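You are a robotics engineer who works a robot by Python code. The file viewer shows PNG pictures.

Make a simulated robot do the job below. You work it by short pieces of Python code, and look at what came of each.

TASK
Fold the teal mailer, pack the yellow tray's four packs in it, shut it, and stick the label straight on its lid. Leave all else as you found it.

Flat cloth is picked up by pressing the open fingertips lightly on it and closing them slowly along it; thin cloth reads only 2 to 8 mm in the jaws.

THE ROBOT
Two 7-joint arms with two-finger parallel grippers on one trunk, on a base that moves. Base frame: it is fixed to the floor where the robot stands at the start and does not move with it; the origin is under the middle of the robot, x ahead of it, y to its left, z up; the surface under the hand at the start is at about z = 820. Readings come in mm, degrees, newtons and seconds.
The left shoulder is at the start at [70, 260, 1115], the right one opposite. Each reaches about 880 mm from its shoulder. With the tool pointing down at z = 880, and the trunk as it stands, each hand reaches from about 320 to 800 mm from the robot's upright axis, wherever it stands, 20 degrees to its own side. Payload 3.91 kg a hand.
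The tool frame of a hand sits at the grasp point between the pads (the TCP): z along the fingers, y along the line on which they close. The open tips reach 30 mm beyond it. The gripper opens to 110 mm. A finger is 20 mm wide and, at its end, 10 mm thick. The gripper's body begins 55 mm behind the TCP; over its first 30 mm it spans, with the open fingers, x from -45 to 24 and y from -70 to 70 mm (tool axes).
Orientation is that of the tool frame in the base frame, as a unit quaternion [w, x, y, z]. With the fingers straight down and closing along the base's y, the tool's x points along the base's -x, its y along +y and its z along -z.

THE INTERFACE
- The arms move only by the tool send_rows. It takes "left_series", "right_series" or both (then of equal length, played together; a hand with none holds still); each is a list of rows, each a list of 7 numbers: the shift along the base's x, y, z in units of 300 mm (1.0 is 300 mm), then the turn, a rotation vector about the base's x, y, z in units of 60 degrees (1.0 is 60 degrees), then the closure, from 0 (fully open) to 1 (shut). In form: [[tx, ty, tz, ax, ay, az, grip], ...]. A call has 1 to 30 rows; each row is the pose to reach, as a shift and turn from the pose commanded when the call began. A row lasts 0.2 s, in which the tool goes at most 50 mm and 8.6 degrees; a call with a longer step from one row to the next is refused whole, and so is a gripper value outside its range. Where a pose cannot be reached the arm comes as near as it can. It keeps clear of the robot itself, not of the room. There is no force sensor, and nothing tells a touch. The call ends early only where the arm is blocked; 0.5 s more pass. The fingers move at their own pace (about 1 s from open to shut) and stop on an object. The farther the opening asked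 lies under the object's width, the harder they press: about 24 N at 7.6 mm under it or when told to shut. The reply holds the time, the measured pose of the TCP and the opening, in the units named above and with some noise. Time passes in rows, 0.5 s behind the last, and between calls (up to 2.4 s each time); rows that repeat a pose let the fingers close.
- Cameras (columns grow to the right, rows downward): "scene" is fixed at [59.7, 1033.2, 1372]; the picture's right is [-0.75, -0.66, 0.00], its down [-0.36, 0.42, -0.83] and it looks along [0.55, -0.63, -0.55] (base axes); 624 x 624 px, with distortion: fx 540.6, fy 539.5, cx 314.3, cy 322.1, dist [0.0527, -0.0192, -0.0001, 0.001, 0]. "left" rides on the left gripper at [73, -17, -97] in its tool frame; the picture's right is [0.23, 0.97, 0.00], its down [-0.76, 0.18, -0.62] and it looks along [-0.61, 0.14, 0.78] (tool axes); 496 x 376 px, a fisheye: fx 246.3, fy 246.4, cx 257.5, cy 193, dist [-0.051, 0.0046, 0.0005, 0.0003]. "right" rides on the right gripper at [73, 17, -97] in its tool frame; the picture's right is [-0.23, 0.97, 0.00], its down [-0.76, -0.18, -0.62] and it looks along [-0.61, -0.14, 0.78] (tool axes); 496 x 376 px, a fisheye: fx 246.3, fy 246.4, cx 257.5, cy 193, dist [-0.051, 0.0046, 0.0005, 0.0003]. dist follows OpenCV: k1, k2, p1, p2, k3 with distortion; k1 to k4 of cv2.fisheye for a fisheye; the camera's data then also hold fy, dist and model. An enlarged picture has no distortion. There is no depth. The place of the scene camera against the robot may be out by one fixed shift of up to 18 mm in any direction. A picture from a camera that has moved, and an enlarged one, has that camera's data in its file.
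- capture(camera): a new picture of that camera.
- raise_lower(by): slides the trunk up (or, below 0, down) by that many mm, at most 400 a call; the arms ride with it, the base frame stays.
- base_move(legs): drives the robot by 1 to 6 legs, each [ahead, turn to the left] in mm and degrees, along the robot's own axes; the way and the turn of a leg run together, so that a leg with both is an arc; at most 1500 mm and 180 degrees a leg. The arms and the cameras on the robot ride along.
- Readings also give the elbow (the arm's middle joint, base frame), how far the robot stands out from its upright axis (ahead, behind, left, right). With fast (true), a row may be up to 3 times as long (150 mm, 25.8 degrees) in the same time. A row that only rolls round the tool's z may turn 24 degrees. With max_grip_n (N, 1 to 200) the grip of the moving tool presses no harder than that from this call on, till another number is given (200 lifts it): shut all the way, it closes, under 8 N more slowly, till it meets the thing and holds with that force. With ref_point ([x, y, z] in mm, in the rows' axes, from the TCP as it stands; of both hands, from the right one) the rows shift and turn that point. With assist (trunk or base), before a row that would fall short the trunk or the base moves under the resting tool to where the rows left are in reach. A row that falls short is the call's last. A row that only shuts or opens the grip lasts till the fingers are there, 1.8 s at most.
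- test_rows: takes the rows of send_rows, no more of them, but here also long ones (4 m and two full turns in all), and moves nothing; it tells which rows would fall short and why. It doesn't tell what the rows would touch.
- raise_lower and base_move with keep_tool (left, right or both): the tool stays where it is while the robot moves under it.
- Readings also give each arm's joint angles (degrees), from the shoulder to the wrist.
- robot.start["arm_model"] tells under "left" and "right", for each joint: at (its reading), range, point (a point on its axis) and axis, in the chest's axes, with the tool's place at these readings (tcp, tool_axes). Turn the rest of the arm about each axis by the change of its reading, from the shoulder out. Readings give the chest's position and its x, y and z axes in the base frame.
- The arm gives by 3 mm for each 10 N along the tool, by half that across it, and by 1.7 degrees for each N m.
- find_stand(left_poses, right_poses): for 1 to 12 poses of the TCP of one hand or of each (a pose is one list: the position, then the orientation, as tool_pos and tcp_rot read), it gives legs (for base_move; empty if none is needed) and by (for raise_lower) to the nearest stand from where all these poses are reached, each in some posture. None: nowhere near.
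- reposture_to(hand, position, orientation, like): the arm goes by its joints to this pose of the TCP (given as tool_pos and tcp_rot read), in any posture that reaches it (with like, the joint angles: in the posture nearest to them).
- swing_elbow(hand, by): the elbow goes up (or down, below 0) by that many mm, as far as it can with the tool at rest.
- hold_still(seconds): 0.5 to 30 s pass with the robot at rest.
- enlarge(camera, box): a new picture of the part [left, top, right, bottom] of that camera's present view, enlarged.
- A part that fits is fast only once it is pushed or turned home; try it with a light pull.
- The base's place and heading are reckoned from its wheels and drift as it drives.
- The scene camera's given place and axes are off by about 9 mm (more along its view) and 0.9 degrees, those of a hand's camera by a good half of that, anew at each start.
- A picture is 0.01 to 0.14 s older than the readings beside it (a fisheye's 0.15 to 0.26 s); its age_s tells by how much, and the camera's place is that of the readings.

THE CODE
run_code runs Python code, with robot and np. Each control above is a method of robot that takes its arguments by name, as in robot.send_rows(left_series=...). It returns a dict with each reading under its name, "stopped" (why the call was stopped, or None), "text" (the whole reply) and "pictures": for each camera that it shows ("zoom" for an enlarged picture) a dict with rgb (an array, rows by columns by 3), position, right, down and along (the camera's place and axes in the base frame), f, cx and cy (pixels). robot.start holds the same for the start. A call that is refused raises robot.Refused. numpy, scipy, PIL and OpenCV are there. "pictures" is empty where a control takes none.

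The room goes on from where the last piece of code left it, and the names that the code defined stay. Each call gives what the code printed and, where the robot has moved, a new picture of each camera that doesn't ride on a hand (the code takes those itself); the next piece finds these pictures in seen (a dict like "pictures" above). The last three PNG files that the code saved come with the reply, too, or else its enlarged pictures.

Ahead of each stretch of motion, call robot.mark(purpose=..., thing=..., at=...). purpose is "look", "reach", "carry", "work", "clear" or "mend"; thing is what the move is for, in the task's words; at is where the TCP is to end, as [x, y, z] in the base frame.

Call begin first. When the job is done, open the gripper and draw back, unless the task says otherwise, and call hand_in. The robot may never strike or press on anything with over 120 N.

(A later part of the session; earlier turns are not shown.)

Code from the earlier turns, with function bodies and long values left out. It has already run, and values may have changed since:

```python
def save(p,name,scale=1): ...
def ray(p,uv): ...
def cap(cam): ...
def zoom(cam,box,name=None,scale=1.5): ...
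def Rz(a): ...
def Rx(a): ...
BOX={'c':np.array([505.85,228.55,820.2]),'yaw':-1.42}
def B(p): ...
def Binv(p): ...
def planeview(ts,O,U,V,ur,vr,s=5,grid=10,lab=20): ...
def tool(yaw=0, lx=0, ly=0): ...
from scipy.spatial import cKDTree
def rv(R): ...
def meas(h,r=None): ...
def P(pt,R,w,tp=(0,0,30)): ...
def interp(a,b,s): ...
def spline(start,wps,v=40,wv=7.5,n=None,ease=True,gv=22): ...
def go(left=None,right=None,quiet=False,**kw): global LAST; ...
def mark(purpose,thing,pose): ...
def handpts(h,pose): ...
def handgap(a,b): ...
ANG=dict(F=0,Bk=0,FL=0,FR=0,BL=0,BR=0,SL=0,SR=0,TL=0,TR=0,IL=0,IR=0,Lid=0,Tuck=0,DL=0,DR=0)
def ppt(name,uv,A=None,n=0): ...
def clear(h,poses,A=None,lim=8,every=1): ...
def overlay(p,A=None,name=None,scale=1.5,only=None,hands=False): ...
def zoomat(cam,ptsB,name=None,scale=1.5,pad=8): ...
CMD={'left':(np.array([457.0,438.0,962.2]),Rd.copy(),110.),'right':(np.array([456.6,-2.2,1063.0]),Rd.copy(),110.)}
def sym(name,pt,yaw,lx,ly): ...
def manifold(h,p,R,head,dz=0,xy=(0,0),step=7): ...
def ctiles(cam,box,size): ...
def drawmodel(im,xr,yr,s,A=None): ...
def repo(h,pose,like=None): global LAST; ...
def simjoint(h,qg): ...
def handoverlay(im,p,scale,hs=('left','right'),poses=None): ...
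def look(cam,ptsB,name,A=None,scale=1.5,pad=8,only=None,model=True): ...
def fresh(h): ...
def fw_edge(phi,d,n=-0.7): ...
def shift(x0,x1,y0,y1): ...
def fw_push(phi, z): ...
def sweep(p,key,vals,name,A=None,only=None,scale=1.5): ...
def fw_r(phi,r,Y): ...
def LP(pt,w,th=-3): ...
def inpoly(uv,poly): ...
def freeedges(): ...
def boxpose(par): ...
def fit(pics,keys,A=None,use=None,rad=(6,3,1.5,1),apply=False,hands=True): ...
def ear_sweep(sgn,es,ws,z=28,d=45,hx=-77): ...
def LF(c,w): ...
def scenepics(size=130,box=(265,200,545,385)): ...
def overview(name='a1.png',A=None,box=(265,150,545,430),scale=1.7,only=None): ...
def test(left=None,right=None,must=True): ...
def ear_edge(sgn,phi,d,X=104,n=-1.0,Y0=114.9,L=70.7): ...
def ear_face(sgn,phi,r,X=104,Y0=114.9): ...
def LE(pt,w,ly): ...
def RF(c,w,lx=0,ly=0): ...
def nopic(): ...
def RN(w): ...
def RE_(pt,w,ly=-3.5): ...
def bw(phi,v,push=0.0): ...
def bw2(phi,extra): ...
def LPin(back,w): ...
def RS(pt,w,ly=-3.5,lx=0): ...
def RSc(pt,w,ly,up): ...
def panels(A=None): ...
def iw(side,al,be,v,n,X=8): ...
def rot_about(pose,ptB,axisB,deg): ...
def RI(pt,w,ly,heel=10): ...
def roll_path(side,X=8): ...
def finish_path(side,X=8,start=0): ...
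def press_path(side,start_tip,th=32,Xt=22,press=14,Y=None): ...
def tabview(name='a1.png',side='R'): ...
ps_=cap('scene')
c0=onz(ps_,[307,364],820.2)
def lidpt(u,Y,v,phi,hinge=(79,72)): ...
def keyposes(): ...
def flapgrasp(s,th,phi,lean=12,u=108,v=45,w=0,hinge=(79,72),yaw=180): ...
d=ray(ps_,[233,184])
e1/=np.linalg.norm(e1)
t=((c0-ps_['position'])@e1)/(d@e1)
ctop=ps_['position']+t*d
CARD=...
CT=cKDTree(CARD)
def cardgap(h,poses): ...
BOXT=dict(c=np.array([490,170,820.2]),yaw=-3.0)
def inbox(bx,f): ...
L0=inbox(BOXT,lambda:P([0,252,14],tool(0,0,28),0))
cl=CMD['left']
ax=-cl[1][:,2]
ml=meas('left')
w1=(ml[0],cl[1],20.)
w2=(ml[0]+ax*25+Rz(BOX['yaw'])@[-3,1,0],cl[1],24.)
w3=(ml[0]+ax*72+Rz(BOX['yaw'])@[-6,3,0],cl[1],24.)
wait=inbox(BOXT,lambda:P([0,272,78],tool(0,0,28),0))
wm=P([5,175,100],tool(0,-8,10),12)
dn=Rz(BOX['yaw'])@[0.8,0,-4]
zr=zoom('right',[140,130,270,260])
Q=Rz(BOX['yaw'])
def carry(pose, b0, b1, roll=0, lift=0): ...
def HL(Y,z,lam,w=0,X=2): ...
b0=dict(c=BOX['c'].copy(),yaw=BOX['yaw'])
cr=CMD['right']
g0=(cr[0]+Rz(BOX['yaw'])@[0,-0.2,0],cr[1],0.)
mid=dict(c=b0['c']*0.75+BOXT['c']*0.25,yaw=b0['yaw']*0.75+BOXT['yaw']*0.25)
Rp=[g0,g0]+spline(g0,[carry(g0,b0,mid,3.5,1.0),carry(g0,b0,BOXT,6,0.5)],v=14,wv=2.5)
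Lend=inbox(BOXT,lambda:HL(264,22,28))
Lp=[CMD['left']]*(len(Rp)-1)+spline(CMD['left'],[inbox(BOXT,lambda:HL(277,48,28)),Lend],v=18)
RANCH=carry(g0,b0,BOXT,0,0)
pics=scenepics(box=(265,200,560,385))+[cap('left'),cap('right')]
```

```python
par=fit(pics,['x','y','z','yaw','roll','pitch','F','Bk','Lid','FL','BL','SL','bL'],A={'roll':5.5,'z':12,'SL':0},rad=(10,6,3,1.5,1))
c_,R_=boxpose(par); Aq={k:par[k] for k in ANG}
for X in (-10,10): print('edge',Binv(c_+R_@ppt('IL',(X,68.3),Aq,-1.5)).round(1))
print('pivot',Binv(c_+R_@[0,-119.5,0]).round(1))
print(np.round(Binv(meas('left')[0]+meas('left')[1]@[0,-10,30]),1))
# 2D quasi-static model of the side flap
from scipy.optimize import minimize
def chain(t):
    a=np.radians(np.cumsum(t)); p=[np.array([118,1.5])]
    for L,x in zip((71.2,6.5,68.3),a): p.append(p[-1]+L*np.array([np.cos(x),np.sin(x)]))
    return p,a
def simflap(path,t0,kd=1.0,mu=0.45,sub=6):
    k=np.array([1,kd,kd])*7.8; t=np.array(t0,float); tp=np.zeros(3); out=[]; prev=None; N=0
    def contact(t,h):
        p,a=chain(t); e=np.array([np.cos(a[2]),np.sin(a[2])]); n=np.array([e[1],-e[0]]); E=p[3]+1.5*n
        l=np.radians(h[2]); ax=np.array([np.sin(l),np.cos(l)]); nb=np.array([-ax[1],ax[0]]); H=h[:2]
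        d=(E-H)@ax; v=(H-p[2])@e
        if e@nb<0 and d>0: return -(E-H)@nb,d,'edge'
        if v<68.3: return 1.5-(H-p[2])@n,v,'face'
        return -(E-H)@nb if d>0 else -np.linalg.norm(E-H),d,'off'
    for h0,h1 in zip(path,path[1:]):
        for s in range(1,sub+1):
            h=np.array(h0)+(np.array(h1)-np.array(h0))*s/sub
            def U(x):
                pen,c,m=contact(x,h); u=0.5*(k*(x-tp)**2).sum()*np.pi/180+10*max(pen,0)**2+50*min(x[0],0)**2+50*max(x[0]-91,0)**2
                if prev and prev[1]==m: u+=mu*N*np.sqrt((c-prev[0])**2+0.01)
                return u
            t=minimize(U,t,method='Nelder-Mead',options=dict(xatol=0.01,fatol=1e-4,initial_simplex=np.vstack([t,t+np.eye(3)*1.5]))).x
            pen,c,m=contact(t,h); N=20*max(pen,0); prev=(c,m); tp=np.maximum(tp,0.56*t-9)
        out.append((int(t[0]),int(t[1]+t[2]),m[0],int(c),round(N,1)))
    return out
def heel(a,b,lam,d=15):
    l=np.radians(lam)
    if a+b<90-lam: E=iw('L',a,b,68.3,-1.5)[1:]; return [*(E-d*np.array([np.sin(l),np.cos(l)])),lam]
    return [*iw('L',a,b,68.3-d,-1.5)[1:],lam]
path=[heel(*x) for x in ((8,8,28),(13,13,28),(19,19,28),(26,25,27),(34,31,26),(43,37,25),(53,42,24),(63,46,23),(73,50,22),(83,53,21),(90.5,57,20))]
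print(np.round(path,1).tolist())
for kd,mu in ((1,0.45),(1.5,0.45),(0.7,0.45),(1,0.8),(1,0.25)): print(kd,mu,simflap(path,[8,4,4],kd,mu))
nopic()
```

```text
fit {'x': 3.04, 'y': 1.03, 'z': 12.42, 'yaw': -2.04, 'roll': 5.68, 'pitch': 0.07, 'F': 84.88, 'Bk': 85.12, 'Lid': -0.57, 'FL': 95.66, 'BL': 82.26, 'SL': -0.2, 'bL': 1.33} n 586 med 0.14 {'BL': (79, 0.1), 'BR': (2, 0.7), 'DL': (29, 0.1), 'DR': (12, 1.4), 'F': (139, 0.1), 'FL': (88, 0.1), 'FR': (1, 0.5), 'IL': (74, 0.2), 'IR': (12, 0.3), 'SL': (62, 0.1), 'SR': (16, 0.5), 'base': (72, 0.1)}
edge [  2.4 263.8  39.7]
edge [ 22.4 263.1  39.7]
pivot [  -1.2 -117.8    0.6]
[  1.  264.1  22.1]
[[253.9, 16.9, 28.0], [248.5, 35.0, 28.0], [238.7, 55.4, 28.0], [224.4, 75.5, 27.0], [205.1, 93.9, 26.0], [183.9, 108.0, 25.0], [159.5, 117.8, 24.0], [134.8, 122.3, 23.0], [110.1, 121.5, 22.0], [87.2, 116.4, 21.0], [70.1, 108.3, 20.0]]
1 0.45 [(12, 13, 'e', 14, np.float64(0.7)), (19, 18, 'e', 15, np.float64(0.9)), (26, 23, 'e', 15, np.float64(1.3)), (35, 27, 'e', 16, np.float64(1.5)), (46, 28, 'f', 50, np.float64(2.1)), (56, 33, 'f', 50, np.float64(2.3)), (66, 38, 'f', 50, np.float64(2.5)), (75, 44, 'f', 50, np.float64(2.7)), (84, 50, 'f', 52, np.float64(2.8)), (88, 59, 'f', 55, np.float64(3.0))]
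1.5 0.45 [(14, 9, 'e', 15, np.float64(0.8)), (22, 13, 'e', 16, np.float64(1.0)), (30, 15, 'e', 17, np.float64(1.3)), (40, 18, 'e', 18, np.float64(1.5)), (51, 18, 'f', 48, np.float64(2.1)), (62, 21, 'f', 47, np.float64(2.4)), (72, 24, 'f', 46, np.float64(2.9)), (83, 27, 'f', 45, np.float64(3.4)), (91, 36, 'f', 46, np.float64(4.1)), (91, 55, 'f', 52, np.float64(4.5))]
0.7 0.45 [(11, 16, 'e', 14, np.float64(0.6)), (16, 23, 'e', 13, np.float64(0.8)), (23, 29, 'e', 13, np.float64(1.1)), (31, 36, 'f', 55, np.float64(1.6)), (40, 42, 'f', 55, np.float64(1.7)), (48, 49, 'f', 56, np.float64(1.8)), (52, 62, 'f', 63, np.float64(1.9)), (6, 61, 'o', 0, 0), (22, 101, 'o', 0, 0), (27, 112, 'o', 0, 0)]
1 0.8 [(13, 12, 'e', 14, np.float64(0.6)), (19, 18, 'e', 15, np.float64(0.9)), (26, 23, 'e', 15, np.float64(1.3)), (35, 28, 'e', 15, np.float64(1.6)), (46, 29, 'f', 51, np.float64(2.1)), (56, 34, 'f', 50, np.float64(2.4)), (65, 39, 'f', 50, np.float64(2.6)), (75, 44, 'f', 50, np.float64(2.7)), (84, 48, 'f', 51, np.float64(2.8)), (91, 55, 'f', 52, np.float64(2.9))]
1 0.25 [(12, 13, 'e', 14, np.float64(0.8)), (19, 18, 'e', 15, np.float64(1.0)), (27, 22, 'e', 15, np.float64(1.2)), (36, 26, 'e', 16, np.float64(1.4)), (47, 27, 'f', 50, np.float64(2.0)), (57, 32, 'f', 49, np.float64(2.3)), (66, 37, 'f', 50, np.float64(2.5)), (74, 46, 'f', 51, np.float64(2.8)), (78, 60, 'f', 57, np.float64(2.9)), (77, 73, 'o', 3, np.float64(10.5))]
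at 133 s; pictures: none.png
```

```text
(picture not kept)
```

```python
BOX['c']=BOXT['c']+Rz(BOXT['yaw'])@[3.05,1.6,0]; BOX['yaw']=BOXT['yaw']+par['yaw']
ANG.update({k:float(par[k]) for k in ('F','Bk','Lid','FL','BL')}); ANG['SL']=0; ANG['bL']=0
spec=[(13,13,28,15,0),(19,19,28,15,0),(26,24,27,16,0),(35,28,26,18,0),(46,30,25,21,0),(56,34,24,23,4),(66,39,23,24,14),(76,44,22,24,26),(85,49,21,24,38),(91,56,20,23,50),(91,68,19,19,58)]
path=[heel(a,b,l,d) for a,b,l,d,w in spec]
for kd,mu in ((1,0.45),(1.4,0.45),(0.7,0.45),(0.85,0.8),(0.85,0.25)): print(kd,mu,[o[:4] for o in simflap([heel(11,11,28)]+path,[11,5.5,5.5],kd,mu)])
Lp=[HL(259,24,28),HL(255.5,26.5,28),HL(253,28,28),HL(251.5,29,28),HL(250.5,30,28)]+[HL(*h,w=s[4]) for h,s in zip(path,spec)]
As=[{'SL':8,'bL':8}]*5+[{'SL':min(s[0],90),'bL':s[1]} for s in spec]
rp,ra=roll_path('L',X=2); Lp+=rp[8:13]; As+=ra[8:13]
def finishL(X=2):
    out=[]
    for b,v_,gap,dz in ((137,47,-3,0),(145,49,-3.5,0),(153,51,-4,0),(160,53,-4.5,0),(166,54,-5,-0.5),(171,55,-6,-1),(176,56,-8,-1.5),(180,56.5,-10,-1.5)):
        q=iw('L',90,b,v_,-1.5,X); wgeo=119.3-abs(q[1]); q[2]-=dz
        ps=P(q,tool(0,0,0),wgeo,(0,-wgeo/2,30)); out.append((ps[0],ps[1],max(0.,wgeo+gap)))
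    return out
for p,A in zip(Lp,As): print(Binv(p[0]+p[1]@[0,-p[2]/2-10,30]).round(0),Binv(p[0]+p[1]@[0,p[2]/2,30]).round(0),round(p[2]),A)
clear('left',Lp[5:],As[5:],lim=4); print('card',cardgap('left',Lp))
r0=CMD['right']; rA=carry(RANCH,BOXT,BOXT,-1.2,-3)
Rp=[r0]+[interp(r0,rA,f) for f in (0.2,0.5,0.8,1)]
print(min(handgap(a,rA) for a in Lp[12:])); test(left=Lp,right=Rp); nopic()
```

```text
1 0.45 [(12, 13, 'e', 14), (19, 18, 'e', 15), (25, 24, 'e', 15), (33, 30, 'f', 50), (46, 29, 'f', 47), (55, 34, 'f', 45), (64, 41, 'f', 45), (74, 46, 'f', 45), (83, 51, 'f', 45), (89, 57, 'f', 46), (91, 67, 'f', 49)]
1.4 0.45 [(14, 10, 'e', 15), (21, 14, 'e', 15), (29, 17, 'e', 17), (38, 20, 'e', 19), (50, 20, 'f', 45), (60, 22, 'f', 42), (71, 25, 'f', 40), (82, 27, 'f', 39), (91, 34, 'f', 39), (91, 55, 'f', 45), (91, 67, 'f', 49)]
0.7 0.45 [(10, 16, 'e', 14), (16, 23, 'e', 13), (22, 30, 'e', 13), (29, 38, 'f', 53), (37, 47, 'f', 53), (45, 54, 'f', 53), (54, 61, 'f', 55), (3, 64, 'o', 0), (28, 102, 'o', 0), (30, 112, 'o', 0), (31, 119, 'o', 0)]
0.85 0.8 [(12, 14, 'e', 14), (18, 20, 'e', 14), (23, 27, 'e', 14), (32, 33, 'f', 51), (40, 42, 'f', 51), (48, 49, 'f', 51), (58, 54, 'f', 51), (68, 58, 'f', 51), (77, 62, 'f', 51), (84, 67, 'f', 52), (87, 72, 'f', 53)]
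0.85 0.25 [(11, 14, 'e', 14), (17, 21, 'e', 14), (24, 26, 'e', 15), (33, 30, 'f', 51), (44, 33, 'f', 48), (52, 41, 'f', 47), (61, 48, 'f', 48), (66, 60, 'f', 52), (52, 91, 'o', 0), (44, 106, 'o', 0), (45, 113, 'o', 0)]
[  2. 259.  24.] [  2. 268.  19.] 0 {'SL': 8, 'bL': 8}
[  2. 255.  26.] [  2. 264.  22.] 0 {'SL': 8, 'bL': 8}
[  2. 253.  28.] [  2. 262.  23.] 0 {'SL': 8, 'bL': 8}
[  2. 252.  29.] [  2. 260.  24.] 0 {'SL': 8, 'bL': 8}
[  2. 250.  30.] [  2. 259.  25.] 0 {'SL': 8, 'bL': 8}
[  2. 249.  35.] [  2. 257.  30.] 0 {'SL': 13, 'bL': 13}
[  2. 239.  55.] [  2. 248.  51.] 0 {'SL': 19, 'bL': 19}
[  2. 225.  74.] [  2. 234.  69.] 0 {'SL': 26, 'bL': 24}
[  2. 205.  91.] [  2. 214.  87.] 0 {'SL': 35, 'bL': 28}
[  2. 184. 104.] [  2. 193. 100.] 0 {'SL': 46, 'bL': 30}
[  2. 161. 112.] [  2. 174. 106.] 4 {'SL': 56, 'bL': 34}
[  2. 137. 116.] [  2. 160. 107.] 14 {'SL': 66, 'bL': 39}
[  2. 113. 116.] [  2. 147. 103.] 26 {'SL': 76, 'bL': 44}
[  2.  92. 111.] [  2. 137.  94.] 38 {'SL': 85, 'bL': 49}
[  2.  76. 104.] [  2. 133.  84.] 50 {'SL': 90, 'bL': 56}
[ 2. 68. 97.] [  2. 132.  75.] 58 {'SL': 90, 'bL': 68}
[ 2. 60. 89.] [  2. 126.  69.] 59 {'SL': 90, 'bL': 81}
[ 2. 59. 79.] [  2. 121.  63.] 54 {'SL': 90, 'bL': 93}
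[ 2. 59. 68.] [  2. 119.  59.] 51 {'SL': 90, 'bL': 105}
[ 2. 62. 58.] [  2. 119.  55.] 47 {'SL': 90, 'bL': 117}
[ 2. 67. 48.] [  2. 118.  48.] 41 {'SL': 90, 'bL': 129}
left near: {('f-', 'IL'): (-1.4, 10), ('f+', 'BL'): (-1.5, 14), ('f+', 'SL'): (-1.0, 15), ('f+', 'TL'): (0.2, 15)}
card 8.6
96.98530889372222
TEST: every row is in reach
at 133 s; pictures: scene, none.png
```

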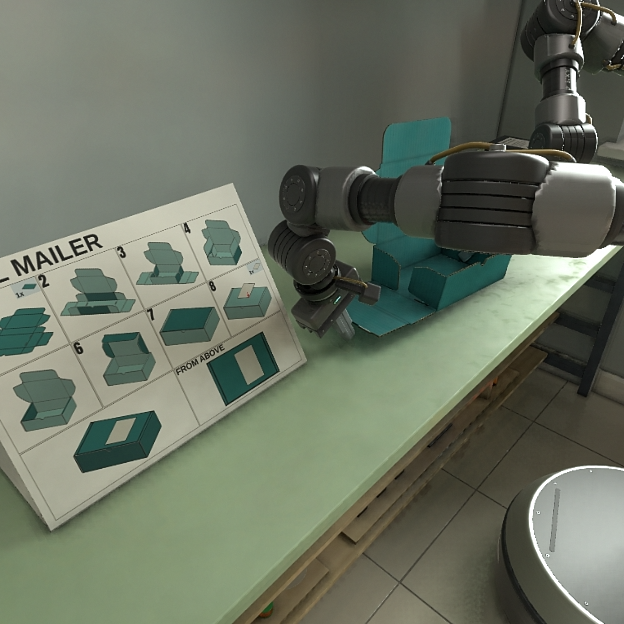

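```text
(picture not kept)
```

```python
XL=-4
spec=[(13,13,28,15,0),(19,19,28,15,0),(26,24,27,16,0),(35,27,26,19,0),(46,28,25,24,0),(57,30,24,29,4),(68,34,23,31,14),(78,39,22,31,26),(87,45,21,29,38),(91,55,20,25,50),(91,68,19,19,58)]
path=[heel(a,b,l,d) for a,b,l,d,w in spec]
for kd,mu in ((1,0.45),(1.4,0.45),(0.75,0.45),(0.85,0.25)): print(kd,mu,[o[:4] for o in simflap([heel(11,11,28)]+path,[11,5.5,5.5],kd,mu)])
Lp=[HL(y,z,28,X=XL) for y,z in ((259,24),(255.5,26.5),(253,28),(251.5,29),(250.5,30))]+[HL(*h,w=s[4],X=XL) for h,s in zip(path,spec)]
Lp[0]=HL(260,24,28,X=XL-3)
print('card',cardgap('left',Lp), Binv(CMD['left'][0]+CMD['left'][1]@[0,-10,30]))
mark('work','left side wall of the mailer: fold it up',Lp[11])
go(left=Lp[:12],right=Rp)
pics=scenepics(box=(265,200,560,385))+[cap('left')]
z=zoomat('scene',[[-90,-130,0],[90,130,0],[90,-130,150],[-90,290,0]],'a3.png')
save(pics[-1],'a1.png',2)
par=fit(pics,['x','y','z','yaw','roll','F','Bk','FL','BL','SL','bL'],A={'SL':66,'bL':37},rad=(10,6,3,1.5,1))
```

```text
1 0.45 [(12, 13, 'e', 14), (19, 18, 'e', 15), (25, 24, 'e', 15), (33, 28, 'e', 18), (45, 28, 'f', 44), (55, 33, 'f', 40), (65, 40, 'f', 39), (75, 44, 'f', 39), (86, 44, 'f', 39), (91, 54, 'f', 43), (91, 67, 'f', 49)]
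1.4 0.45 [(14, 10, 'e', 15), (21, 14, 'e', 15), (29, 17, 'e', 17), (37, 21, 'e', 20), (49, 19, 'f', 42), (60, 21, 'f', 37), (71, 23, 'f', 35), (83, 24, 'f', 33), (91, 34, 'f', 36), (91, 54, 'f', 43), (91, 67, 'f', 49)]
0.75 0.45 [(11, 15, 'e', 14), (16, 22, 'e', 13), (22, 29, 'e', 14), (30, 35, 'f', 51), (37, 47, 'f', 50), (43, 58, 'f', 50), (53, 63, 'f', 50), (62, 68, 'f', 52), (39, 100, 'o', 0), (37, 109, 'o', 0), (38, 116, 'o', 0)]
0.85 0.25 [(11, 14, 'e', 14), (17, 21, 'e', 14), (24, 26, 'e', 15), (32, 31, 'f', 50), (43, 32, 'f', 45), (51, 41, 'f', 42), (61, 49, 'f', 42), (70, 55, 'f', 43), (67, 77, 'f', 59), (52, 100, 'o', 0), (50, 110, 'o', 0)]
card 15.5 [-10.41 262.2   22.  ]
left tipB [ -5.6 153.2 102. ] meas-cmd [-1.7 -1.3 -2.2] [-0.2 -0.1  0.1] w 13.9 q [ 107   27 -107   81  -70   36  127]
right tipB [  18.1 -115.7   14.7] meas-cmd [0.1 1.1 3.2] [ 0.3  0.2 -0.2] w 9.0 q [ 114   -8 -126  120  -71  -15 -124]
t 136.0 stopped None chest [0.1, 1.2, 1116.8]
fit {'x': 0.91, 'y': -0.69, 'z': 0.62, 'yaw': -0.16, 'roll': 0.11, 'F': 84.79, 'Bk': 85.19, 'FL': 95.89, 'BL': 75.91, 'SL': 49.21, 'bL': 71.66} n 531 med 0.17 {'BL': (25, 0.4), 'BR': (3, 0.1), 'DR': (37, 0.2), 'F': (165, 0.1), 'FL': (33, 0.1), 'FR': (1, 0.1), 'IL': (80, 0.3), 'IR': (53, 0.3), 'SL': (70, 0.1), 'SR': (17, 0.3), 'base': (47, 0.1)}
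at 136 s; pictures: scene, a3.png, a1.png
```

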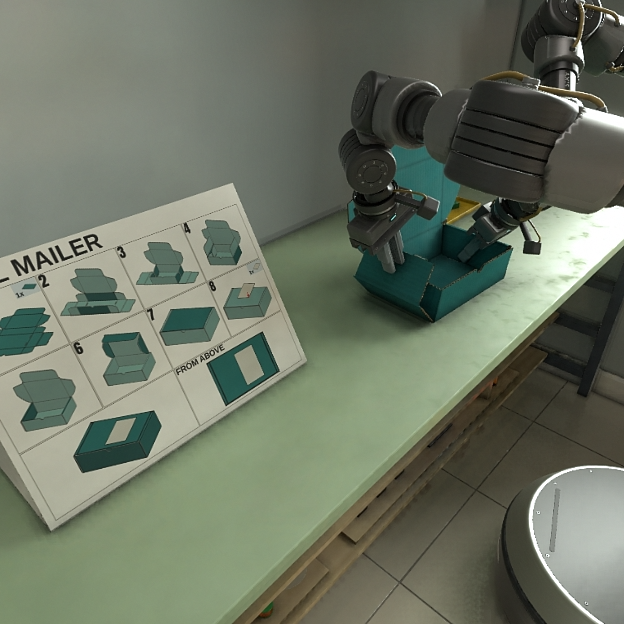

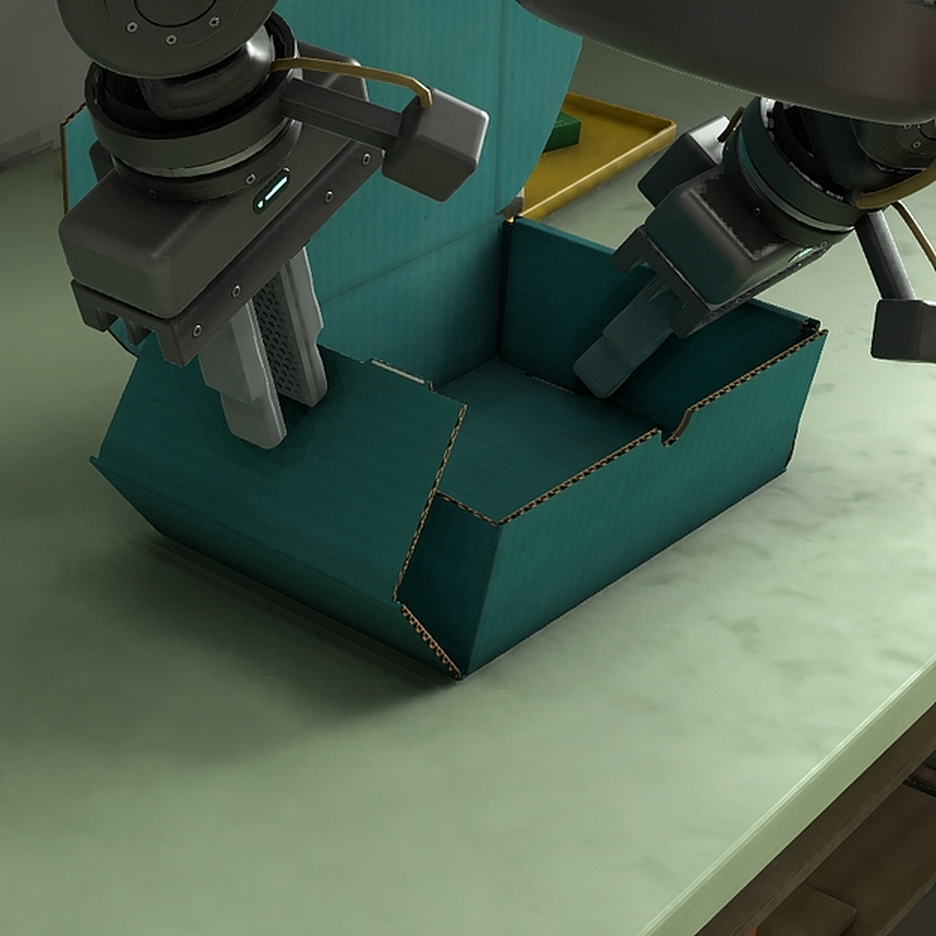

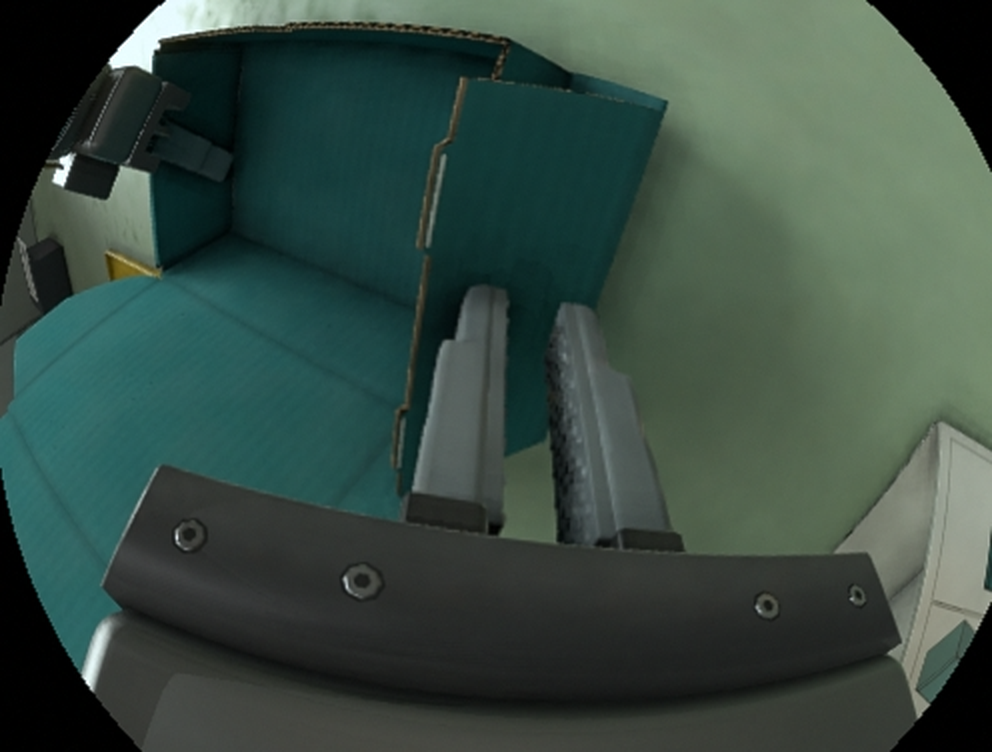

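```python
BOX['c']=BOX['c']+Rz(BOX['yaw'])@[par['x'],par['y'],0]; BOX['yaw']+=par['yaw']
ANG.update(SL=par['SL'],bL=par['bL'],BL=84)
z=look('scene',[[-80,110,0],[80,170,60],[80,110,120],[-80,170,120]],'a1.png',only=['BL','FL','SL','IL','TL'])
pr_=cap('right'); overlay(pr_,None,'a2.png',2,only=['BL','FL','SL'])
zl=zoom('left',[170,10,350,190],'a3.png',1.5)
print(Binv(meas('left')[0]+meas('left')[1]@[0,-7-10,30]), iw('L',ANG['SL'],ANG['bL'],54,-1.5))
```

```text
[ -6.94 138.22 108.72] [  8.   138.66 109.  ]
at 136 s; pictures: a1.png, a2.png, a3.png
```

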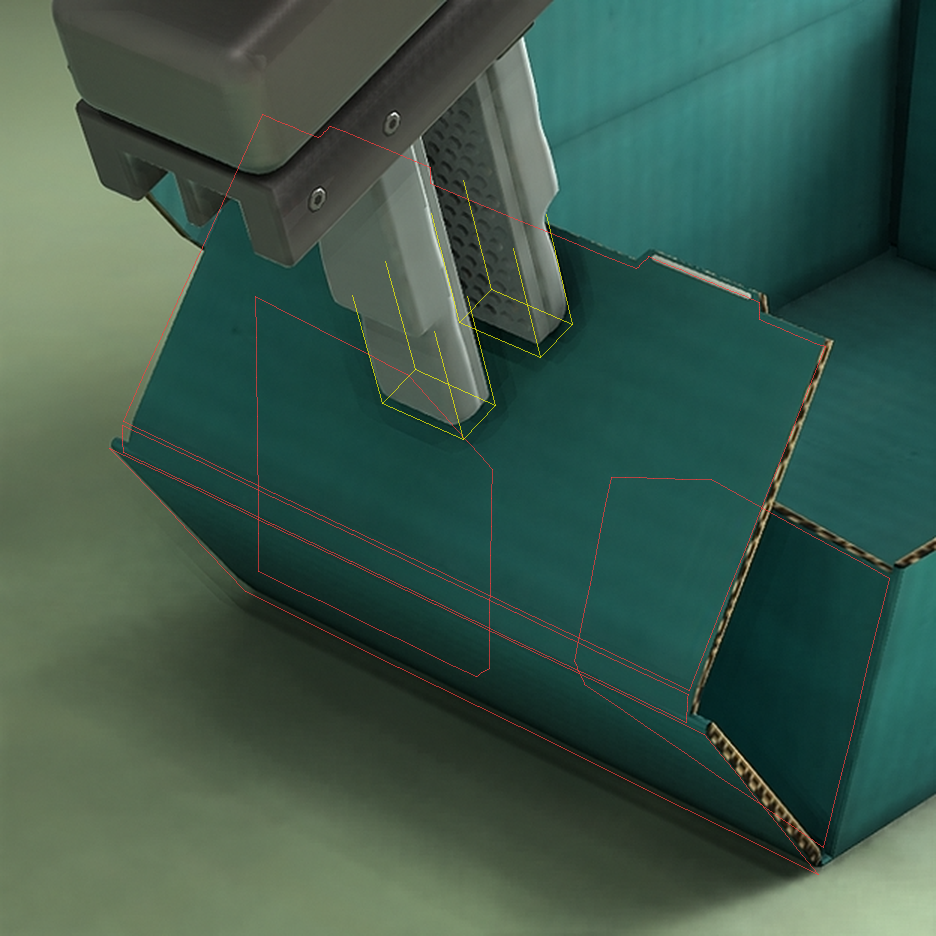

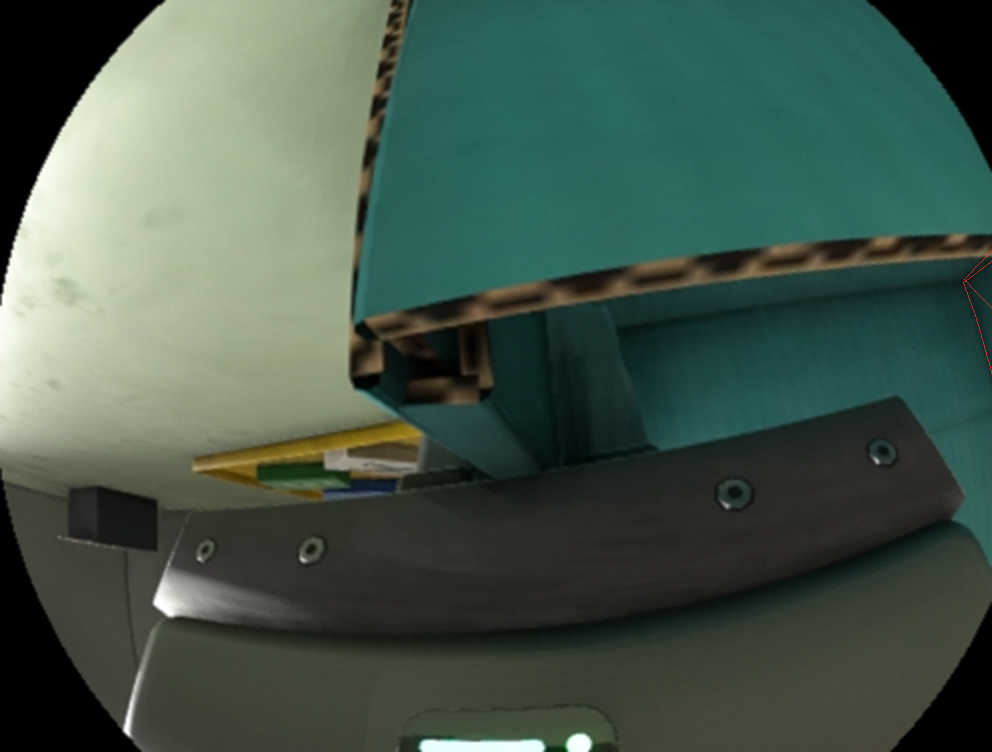

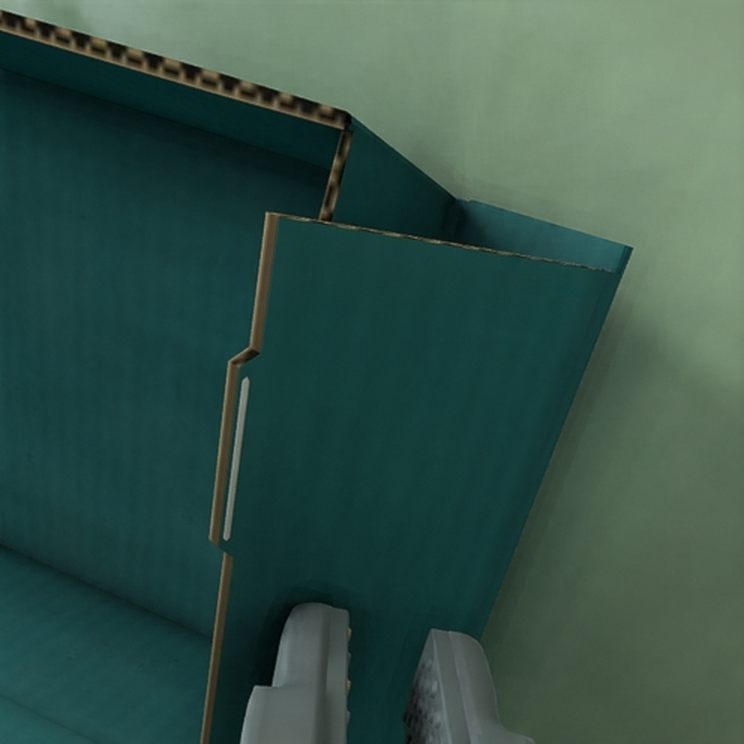

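```python
pics=scenepics(size=100,box=(340,230,520,330))+[cap('left'),zoom('left',[170,10,350,190])]
par=fit(pics,['x','y','yaw','F','SL','TL','IL'],A={'bL':0,'TL':36,'IL':36},rad=(4,2,1.5,1))
zs=zoomat('scene',[[-76,165,56],[-76,150,80]],pad=6); Q=Rz(BOX['yaw'])
im=planeview([zs],B([-72.5,0,0]),Q@[0,-1,0],Q@[0,0,-1],(-180,-140),(-85,-40),s=18,grid=5,lab=5); im.save('a1.png')
```

```text
fit {'x': 0.08, 'y': -0.91, 'yaw': 0.0, 'F': 85.07, 'SL': 49.09, 'TL': 52.59, 'IL': 17.06} n 322 med 0.2 {'BR': (1, 0.4), 'DR': (28, 0.5), 'F': (47, 0.2), 'FL': (22, 0.3), 'FR': (1, 0.0), 'IL': (95, 0.2), 'IR': (34, 0.3), 'SL': (67, 0.2), 'SR': (7, 0.4), 'base': (20, 0.5)}
at 136 s; pictures: a1.png
```

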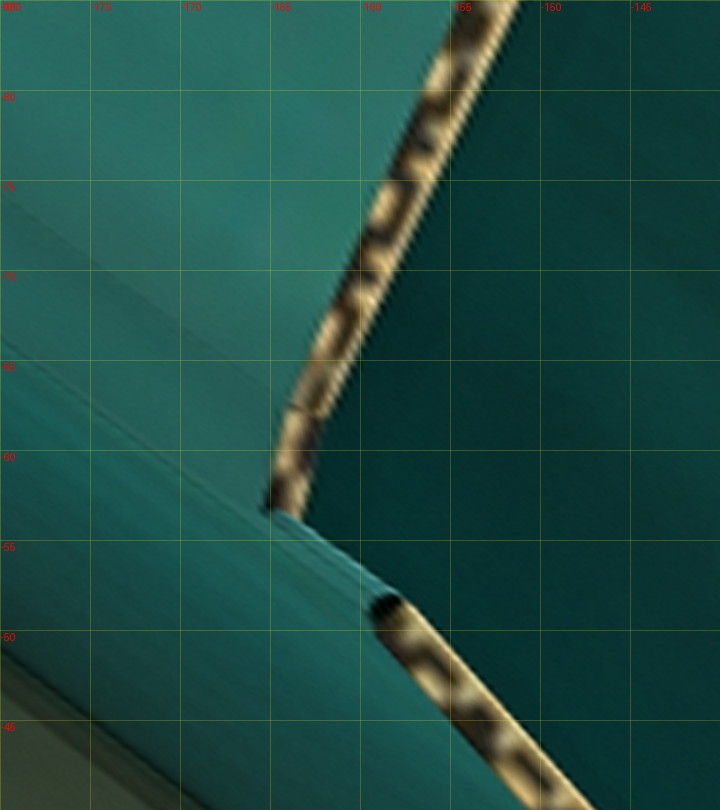

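```python
Kn=np.array([164.6,55.3])
def HA(ang,R,lam,w): return HL(*(Kn+R*np.array([np.cos(np.radians(ang)),np.sin(np.radians(ang))])),lam,w,X=-5)
Lp=[HA(*x) for x in ((117,58.5,24.5,28),(120,57.5,28,46),(125,57,34,64),(131,57,41,77),(136,57.5,46.5,77),(139,58,49,66),(139.5,58.5,49,56))]
for p in Lp: print(Binv(p[0]+p[1]@[0,-p[2]/2-10,30]).round(0),Binv(p[0]+p[1]@[0,p[2]/2,30]).round(0),round(p[2]))
print('card',cardgap('left',Lp)); test(left=Lp)
mark('work','left side wall of the mailer: take it between the fingers',Lp[-1])
go(left=Lp)
pics=scenepics(size=100,box=(340,230,520,330))+[cap('left')]
par=fit(pics,['x','y','yaw','F','SL','TL','IL'],A={'bL':0,'SL':48,'TL':74,'IL':19},rad=(8,4,2,1.5,1))
z=zoomat('scene',[[-80,110,0],[80,170,60],[80,110,120],[-80,170,120]],'a1.png',pad=16); save(pics[-1],'a2.png',2)
```

```text
[ -5. 138. 107.] [ -5. 173.  92.] 28
[ -5. 136. 105.] [ -5. 185.  79.] 46
[ -5. 132. 102.] [ -5. 193.  61.] 64
[ -5. 127.  98.] [ -5. 193.  41.] 77
[ -5. 123.  95.] [ -5. 183.  32.] 77
[ -5. 121.  93.] [ -5. 171.  36.] 66
[ -5. 120.  93.] [ -5. 163.  43.] 56
card 65.6
TEST: every row is in reach
left tipB [ -7.9 146.1  65. ] meas-cmd [-2.9  1.   0.4] [ 0.  -0.1 -0.1] w 56.2 q [  94   32 -102   70  -61   52  117]
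right tipB [  17.3 -114.5   14.7] meas-cmd [-0.1  1.6  3.1] [ 0.4 -0.1 -0.2] w 9.0 q [ 114   -8 -126  120  -71  -15 -124]
t 137.9 stopped None chest [0.1, 1.3, 1116.8]
fit {'x': -0.24, 'y': -0.9, 'yaw': 0.06, 'F': 85.22, 'SL': 45.57, 'TL': 75.11, 'IL': 24.29} n 186 med 0.23 {'BR': (1, 0.2), 'DL': (1, 0.9), 'DR': (39, 0.4), 'F': (7, 0.1), 'FL': (13, 0.2), 'IL': (41, 0.2), 'IR': (22, 0.3), 'SL': (37, 0.1), 'SR': (1, 1.7), 'Tuck': (17, 1.0), 'base': (7, 1.1)}
at 138 s; pictures: scene, a1.png, a2.png
```

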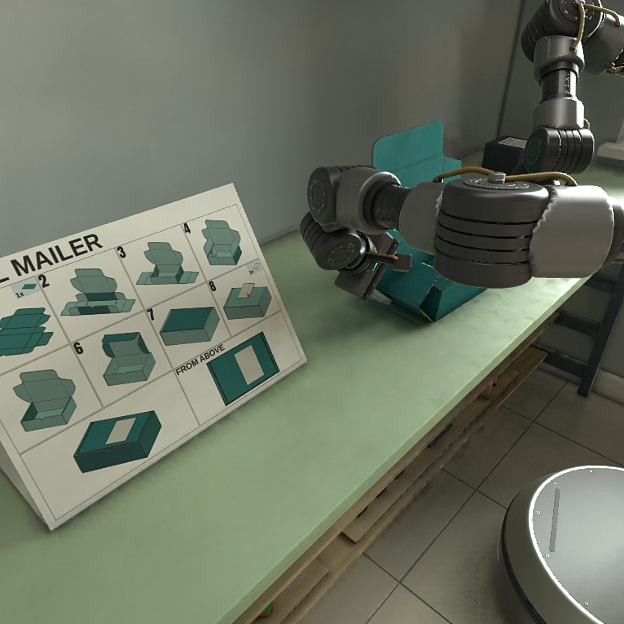

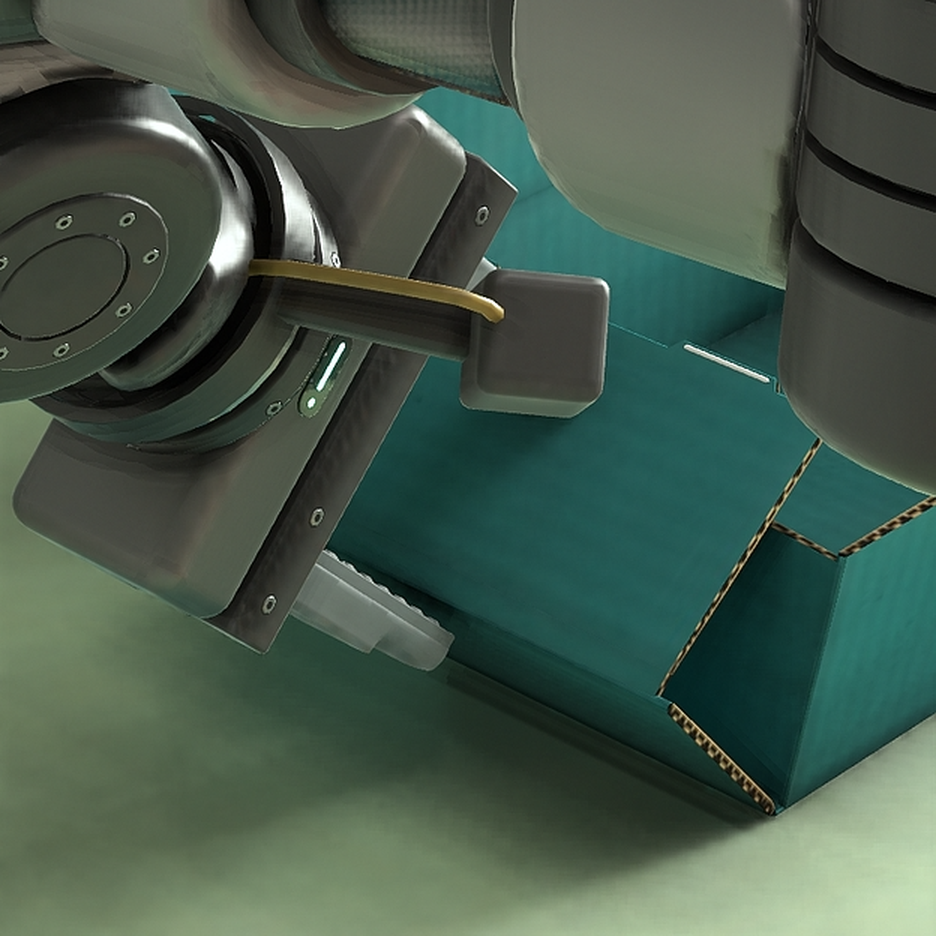

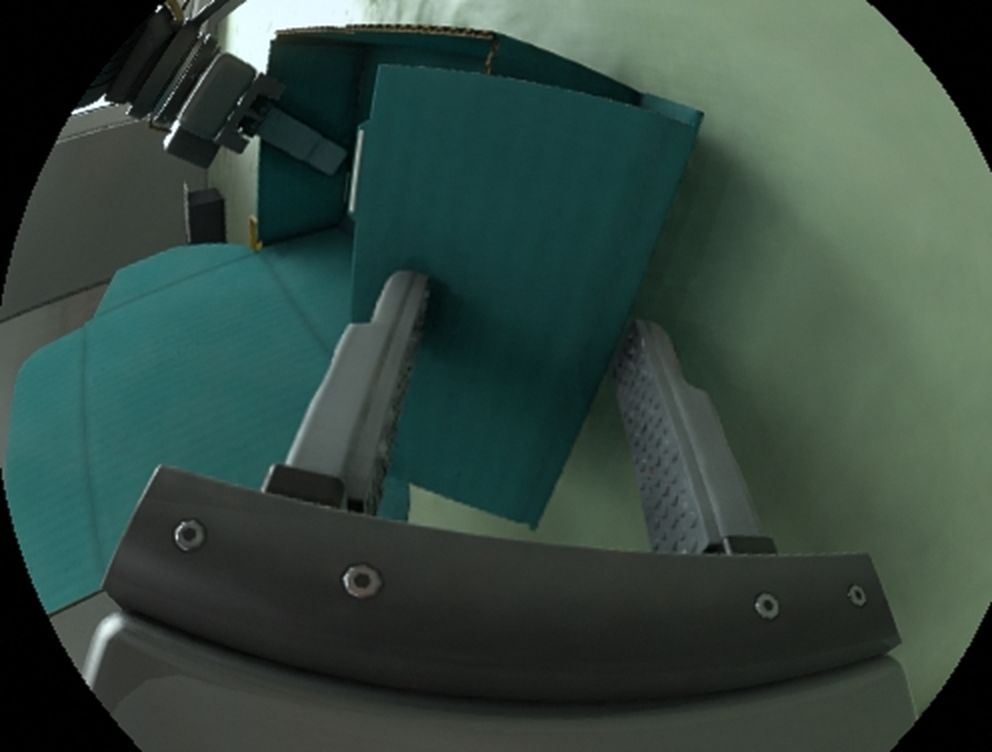

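```python
BOX['c']=BOX['c']+Rz(BOX['yaw'])@[0,-0.8,0]
c=CMD['left']
Lp=[rot_about(c,[0,118,1.5],[1,0,0],a) for a in (3,9,16,23,30,36,41,44)]
def pinchL(b,v_,lam,gap,dz=0,X=-5):
    q=iw('L',90,b,v_,-1.5,X); wgeo=(119.4-q[1])/np.cos(np.radians(lam)); q[2]-=dz
    ps=P(q,tool(0,0,lam),wgeo,(0,-wgeo/2,30)); return (ps[0],ps[1],max(0.,wgeo+gap))
Lp+=[pinchL(*x) for x in ((108,46,3,-1.5),(118,45,1,-2),(128,45.5,0,-2.5),(137,47,0,-3),(145,49,0,-3.5),(153,51,0,-4),(160,53,0,-4.5),(166,54,0,-5,-0.5),(171,55,0,-6,-1),(176,56,0,-8,-1.5),(180,56.5,0,-10,-1.5))]
for p in [c]+Lp: print(Binv(p[0]+p[1]@[0,-p[2]/2,30]).round(0),Binv(p[0]+p[1]@[0,p[2]/2,30]).round(0),round(p[2],1))
print(min(handgap(a,CMD['right']) for a in Lp)); test(left=Lp)
mark('work','left side wall of the mailer: roll it over the ears',Lp[-1])
go(left=Lp[:11])
pics=scenepics(size=100,box=(340,230,520,330))+[cap('left')]
par=fit(pics,['x','y','z','roll','yaw','F','Bk','SL','TL','IL'],A={'bL':0,'SL':90,'TL':84,'IL':44},rad=(8,4,2,1.5,1))
z=zoomat('scene',[[-80,60,0],[80,130,60],[80,60,120],[-80,130,120]],'a1.png',pad=16); save(pics[-1],'a2.png',2)
```

```text
[ -5. 127.  86.] [ -5. 164.  43.] 56.0
[ -5. 123.  86.] [ -5. 162.  46.] 56.0
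[ -5. 114.  86.] [ -5. 157.  50.] 56.0
[ -5. 104.  85.] [ -5. 151.  55.] 56.0
[-5. 94. 83.] [ -5. 144.  58.] 56.0
[-5. 84. 79.] [ -5. 137.  61.] 56.0
[-5. 76. 75.] [ -5. 131.  63.] 56.0
[-5. 70. 71.] [ -5. 125.  64.] 56.0
[-5. 66. 69.] [ -5. 122.  64.] 56.0
[-5. 69. 64.] [ -5. 119.  61.] 49.4
[-5. 73. 56.] [ -5. 118.  55.] 45.4
[-5. 77. 49.] [ -5. 118.  49.] 41.5
[-5. 80. 42.] [ -5. 118.  42.] 37.6
[-5. 84. 35.] [ -5. 118.  35.] 33.4
[-5. 89. 29.] [ -5. 117.  29.] 28.2
[-5. 94. 25.] [ -5. 117.  25.] 22.8
[ -5. 100.  22.] [ -5. 117.  22.] 17.4
[ -5. 104.  20.] [ -5. 116.  20.] 12.0
[ -5. 110.  19.] [ -5. 115.  19.] 5.3
[ -5. 115.  18.] [ -5. 115.  18.] 0.0
94.7263826623988
TEST: every row is in reach
left tipB [-5.9 97.7 50.3] meas-cmd [-0.9  0.2  1.6] [ 0.1 -0.1  0.3] w 42.3 q [ 108   12 -112   90  -72   18  145]
right tipB [  17.2 -114.    14.6] meas-cmd [-0.2  1.3  3.1] [ 0.5  0.2 -0.2] w 9.0 q [ 115   -8 -126  120  -71  -15 -124]
t 140.6 stopped None chest [-0.0, 1.4, 1116.3]
fit {'x': -0.7, 'y': 0.54, 'z': 0.35, 'roll': 0.07, 'yaw': 0.02, 'F': 86.6, 'Bk': 84.67, 'SL': 90.34, 'TL': 102.76, 'IL': 21.44} n 182 med 0.15 {'BL': (1, 0.1), 'BR': (1, 0.8), 'DL': (16, 0.1), 'DR': (5, 0.3), 'F': (46, 0.1), 'IL': (15, 0.1), 'IR': (32, 0.4), 'SL': (41, 0.1), 'SR': (8, 0.4), 'base': (17, 1.2)}
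at 141 s; pictures: scene, a1.png, a2.png
```

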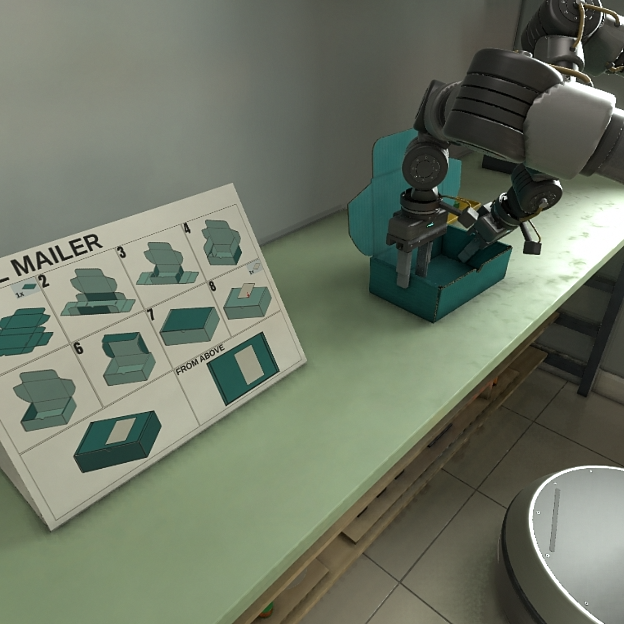

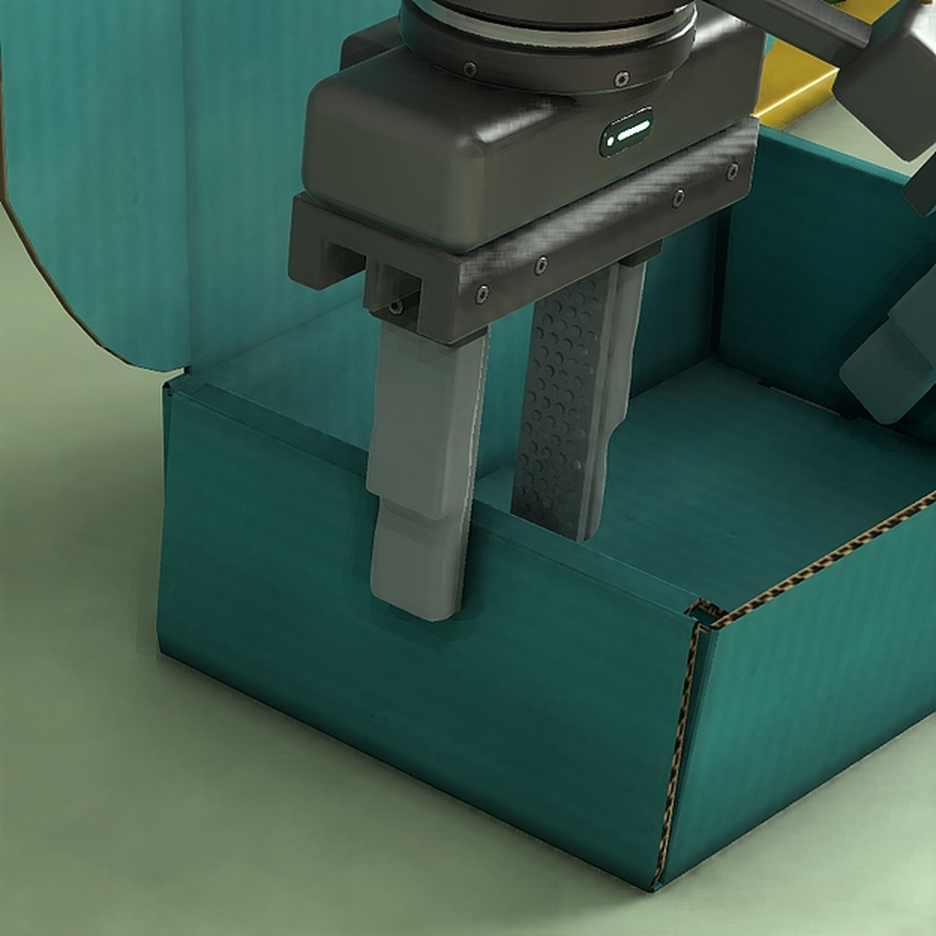

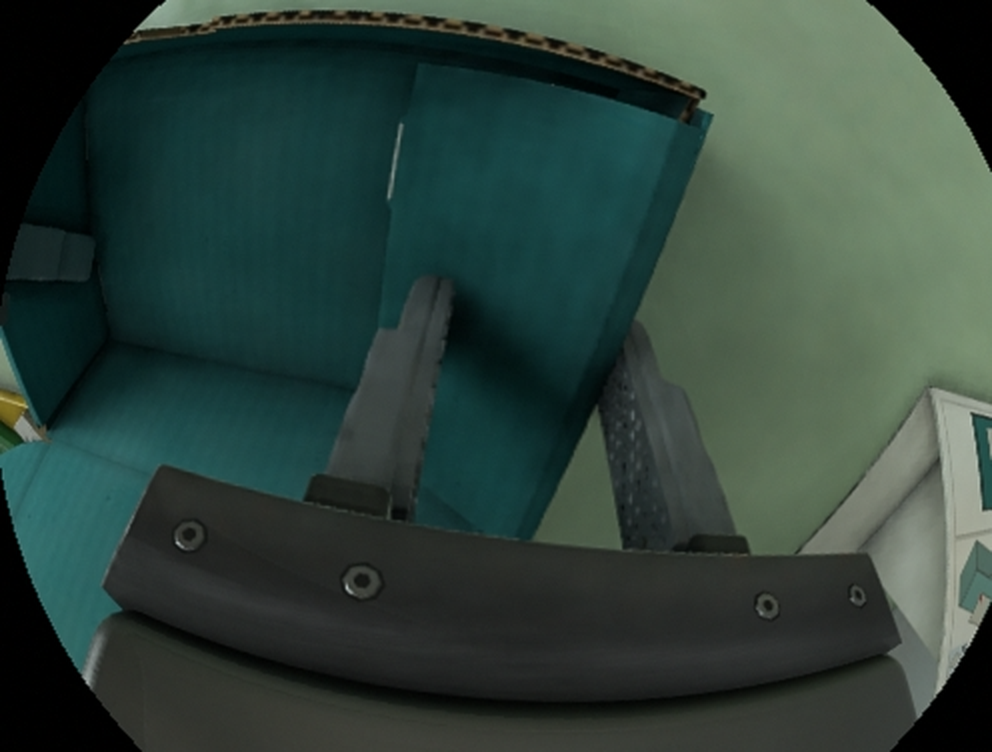

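```python
Lp=[pinchL(*x) for x in ((137,48,0,-3),(146,52,0,-3.5),(154,55.5,0,-4),(161,58,0,-4.5))]
zf=Binv(Lp[-1][0])[2]-30; print(zf)
for b,gap,up in ((166,-5.5,0),(170,-7,0.3),(174,-8,0.6),(178,-10,1),(180,-10,1),(180,-10,1)):
    p=pinchL(b,56,0,gap); q=p[0].copy(); q[2]=820.2+30+zf+up; Lp.append((q,p[1],p[2]))
for p in Lp: print(Binv(p[0]+p[1]@[0,-p[2]/2,30]).round(0),Binv(p[0]+p[1]@[0,p[2]/2,30]).round(0),round(p[2],1))
go(left=Lp)
pics=scenepics(size=100,box=(340,230,520,330))+[cap('left')]
par=fit(pics,['x','y','z','roll','yaw','F','Bk','SL'],A={'bL':180,'SL':90,'TL':0,'IL':0,'FL':90,'BL':90},rad=(4,2,1.5,1))
z=zoomat('scene',[[-80,100,0],[-80,130,80],[-30,100,80]],'a1.png',pad=10); save(pics[-1],'a2.png',2)
z=zoomat('left',[[-60,110,0],[-20,110,0],[-60,110,20]],'a3.png',pad=20)
```

```text
19.421084285019788
[-5. 80. 41.] [ -5. 118.  41.] 38.3
[-5. 83. 32.] [ -5. 118.  32.] 34.4
[-5. 88. 25.] [ -5. 117.  25.] 29.4
[-5. 94. 19.] [ -5. 117.  19.] 23.6
[-5. 99. 19.] [ -5. 117.  19.] 17.4
[ -5. 104.  20.] [ -5. 116.  20.] 12.1
[ -5. 108.  20.] [ -5. 115.  20.] 7.2
[ -5. 113.  20.] [ -5. 114.  20.] 1.4
[ -5. 115.  20.] [ -5. 115.  20.] 0.0
[ -5. 115.  20.] [ -5. 115.  20.] 0.0
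left tipB [ -7.1 112.1  23.2] meas-cmd [-2.2 -2.1  2.8] [-0.9 -0.2  0.1] w 17.3 q [ 105   14 -113   89  -71   16  143]
right tipB [  17.  -114.5   14.5] meas-cmd [-0.3  0.9  3. ] [ 0.4  0.2 -0.3] w 9.0 q [ 114   -8 -126  120  -71  -15 -124]
t 142.8 stopped None chest [-0.3, -1.6, 1115.8]
fit {'x': -0.36, 'y': -0.27, 'z': 0.14, 'roll': 0.09, 'yaw': 0.03, 'F': 86.5, 'Bk': 84.42, 'SL': 88.96} n 155 med 0.15 {'DL': (16, 0.1), 'F': (46, 0.1), 'FL': (3, 0.2), 'IL': (8, 0.2), 'IR': (18, 0.3), 'SL': (44, 0.1), 'SR': (7, 0.3), 'base': (13, 0.1)}
at 144 s; pictures: scene, a1.png, a2.png, a3.png
```

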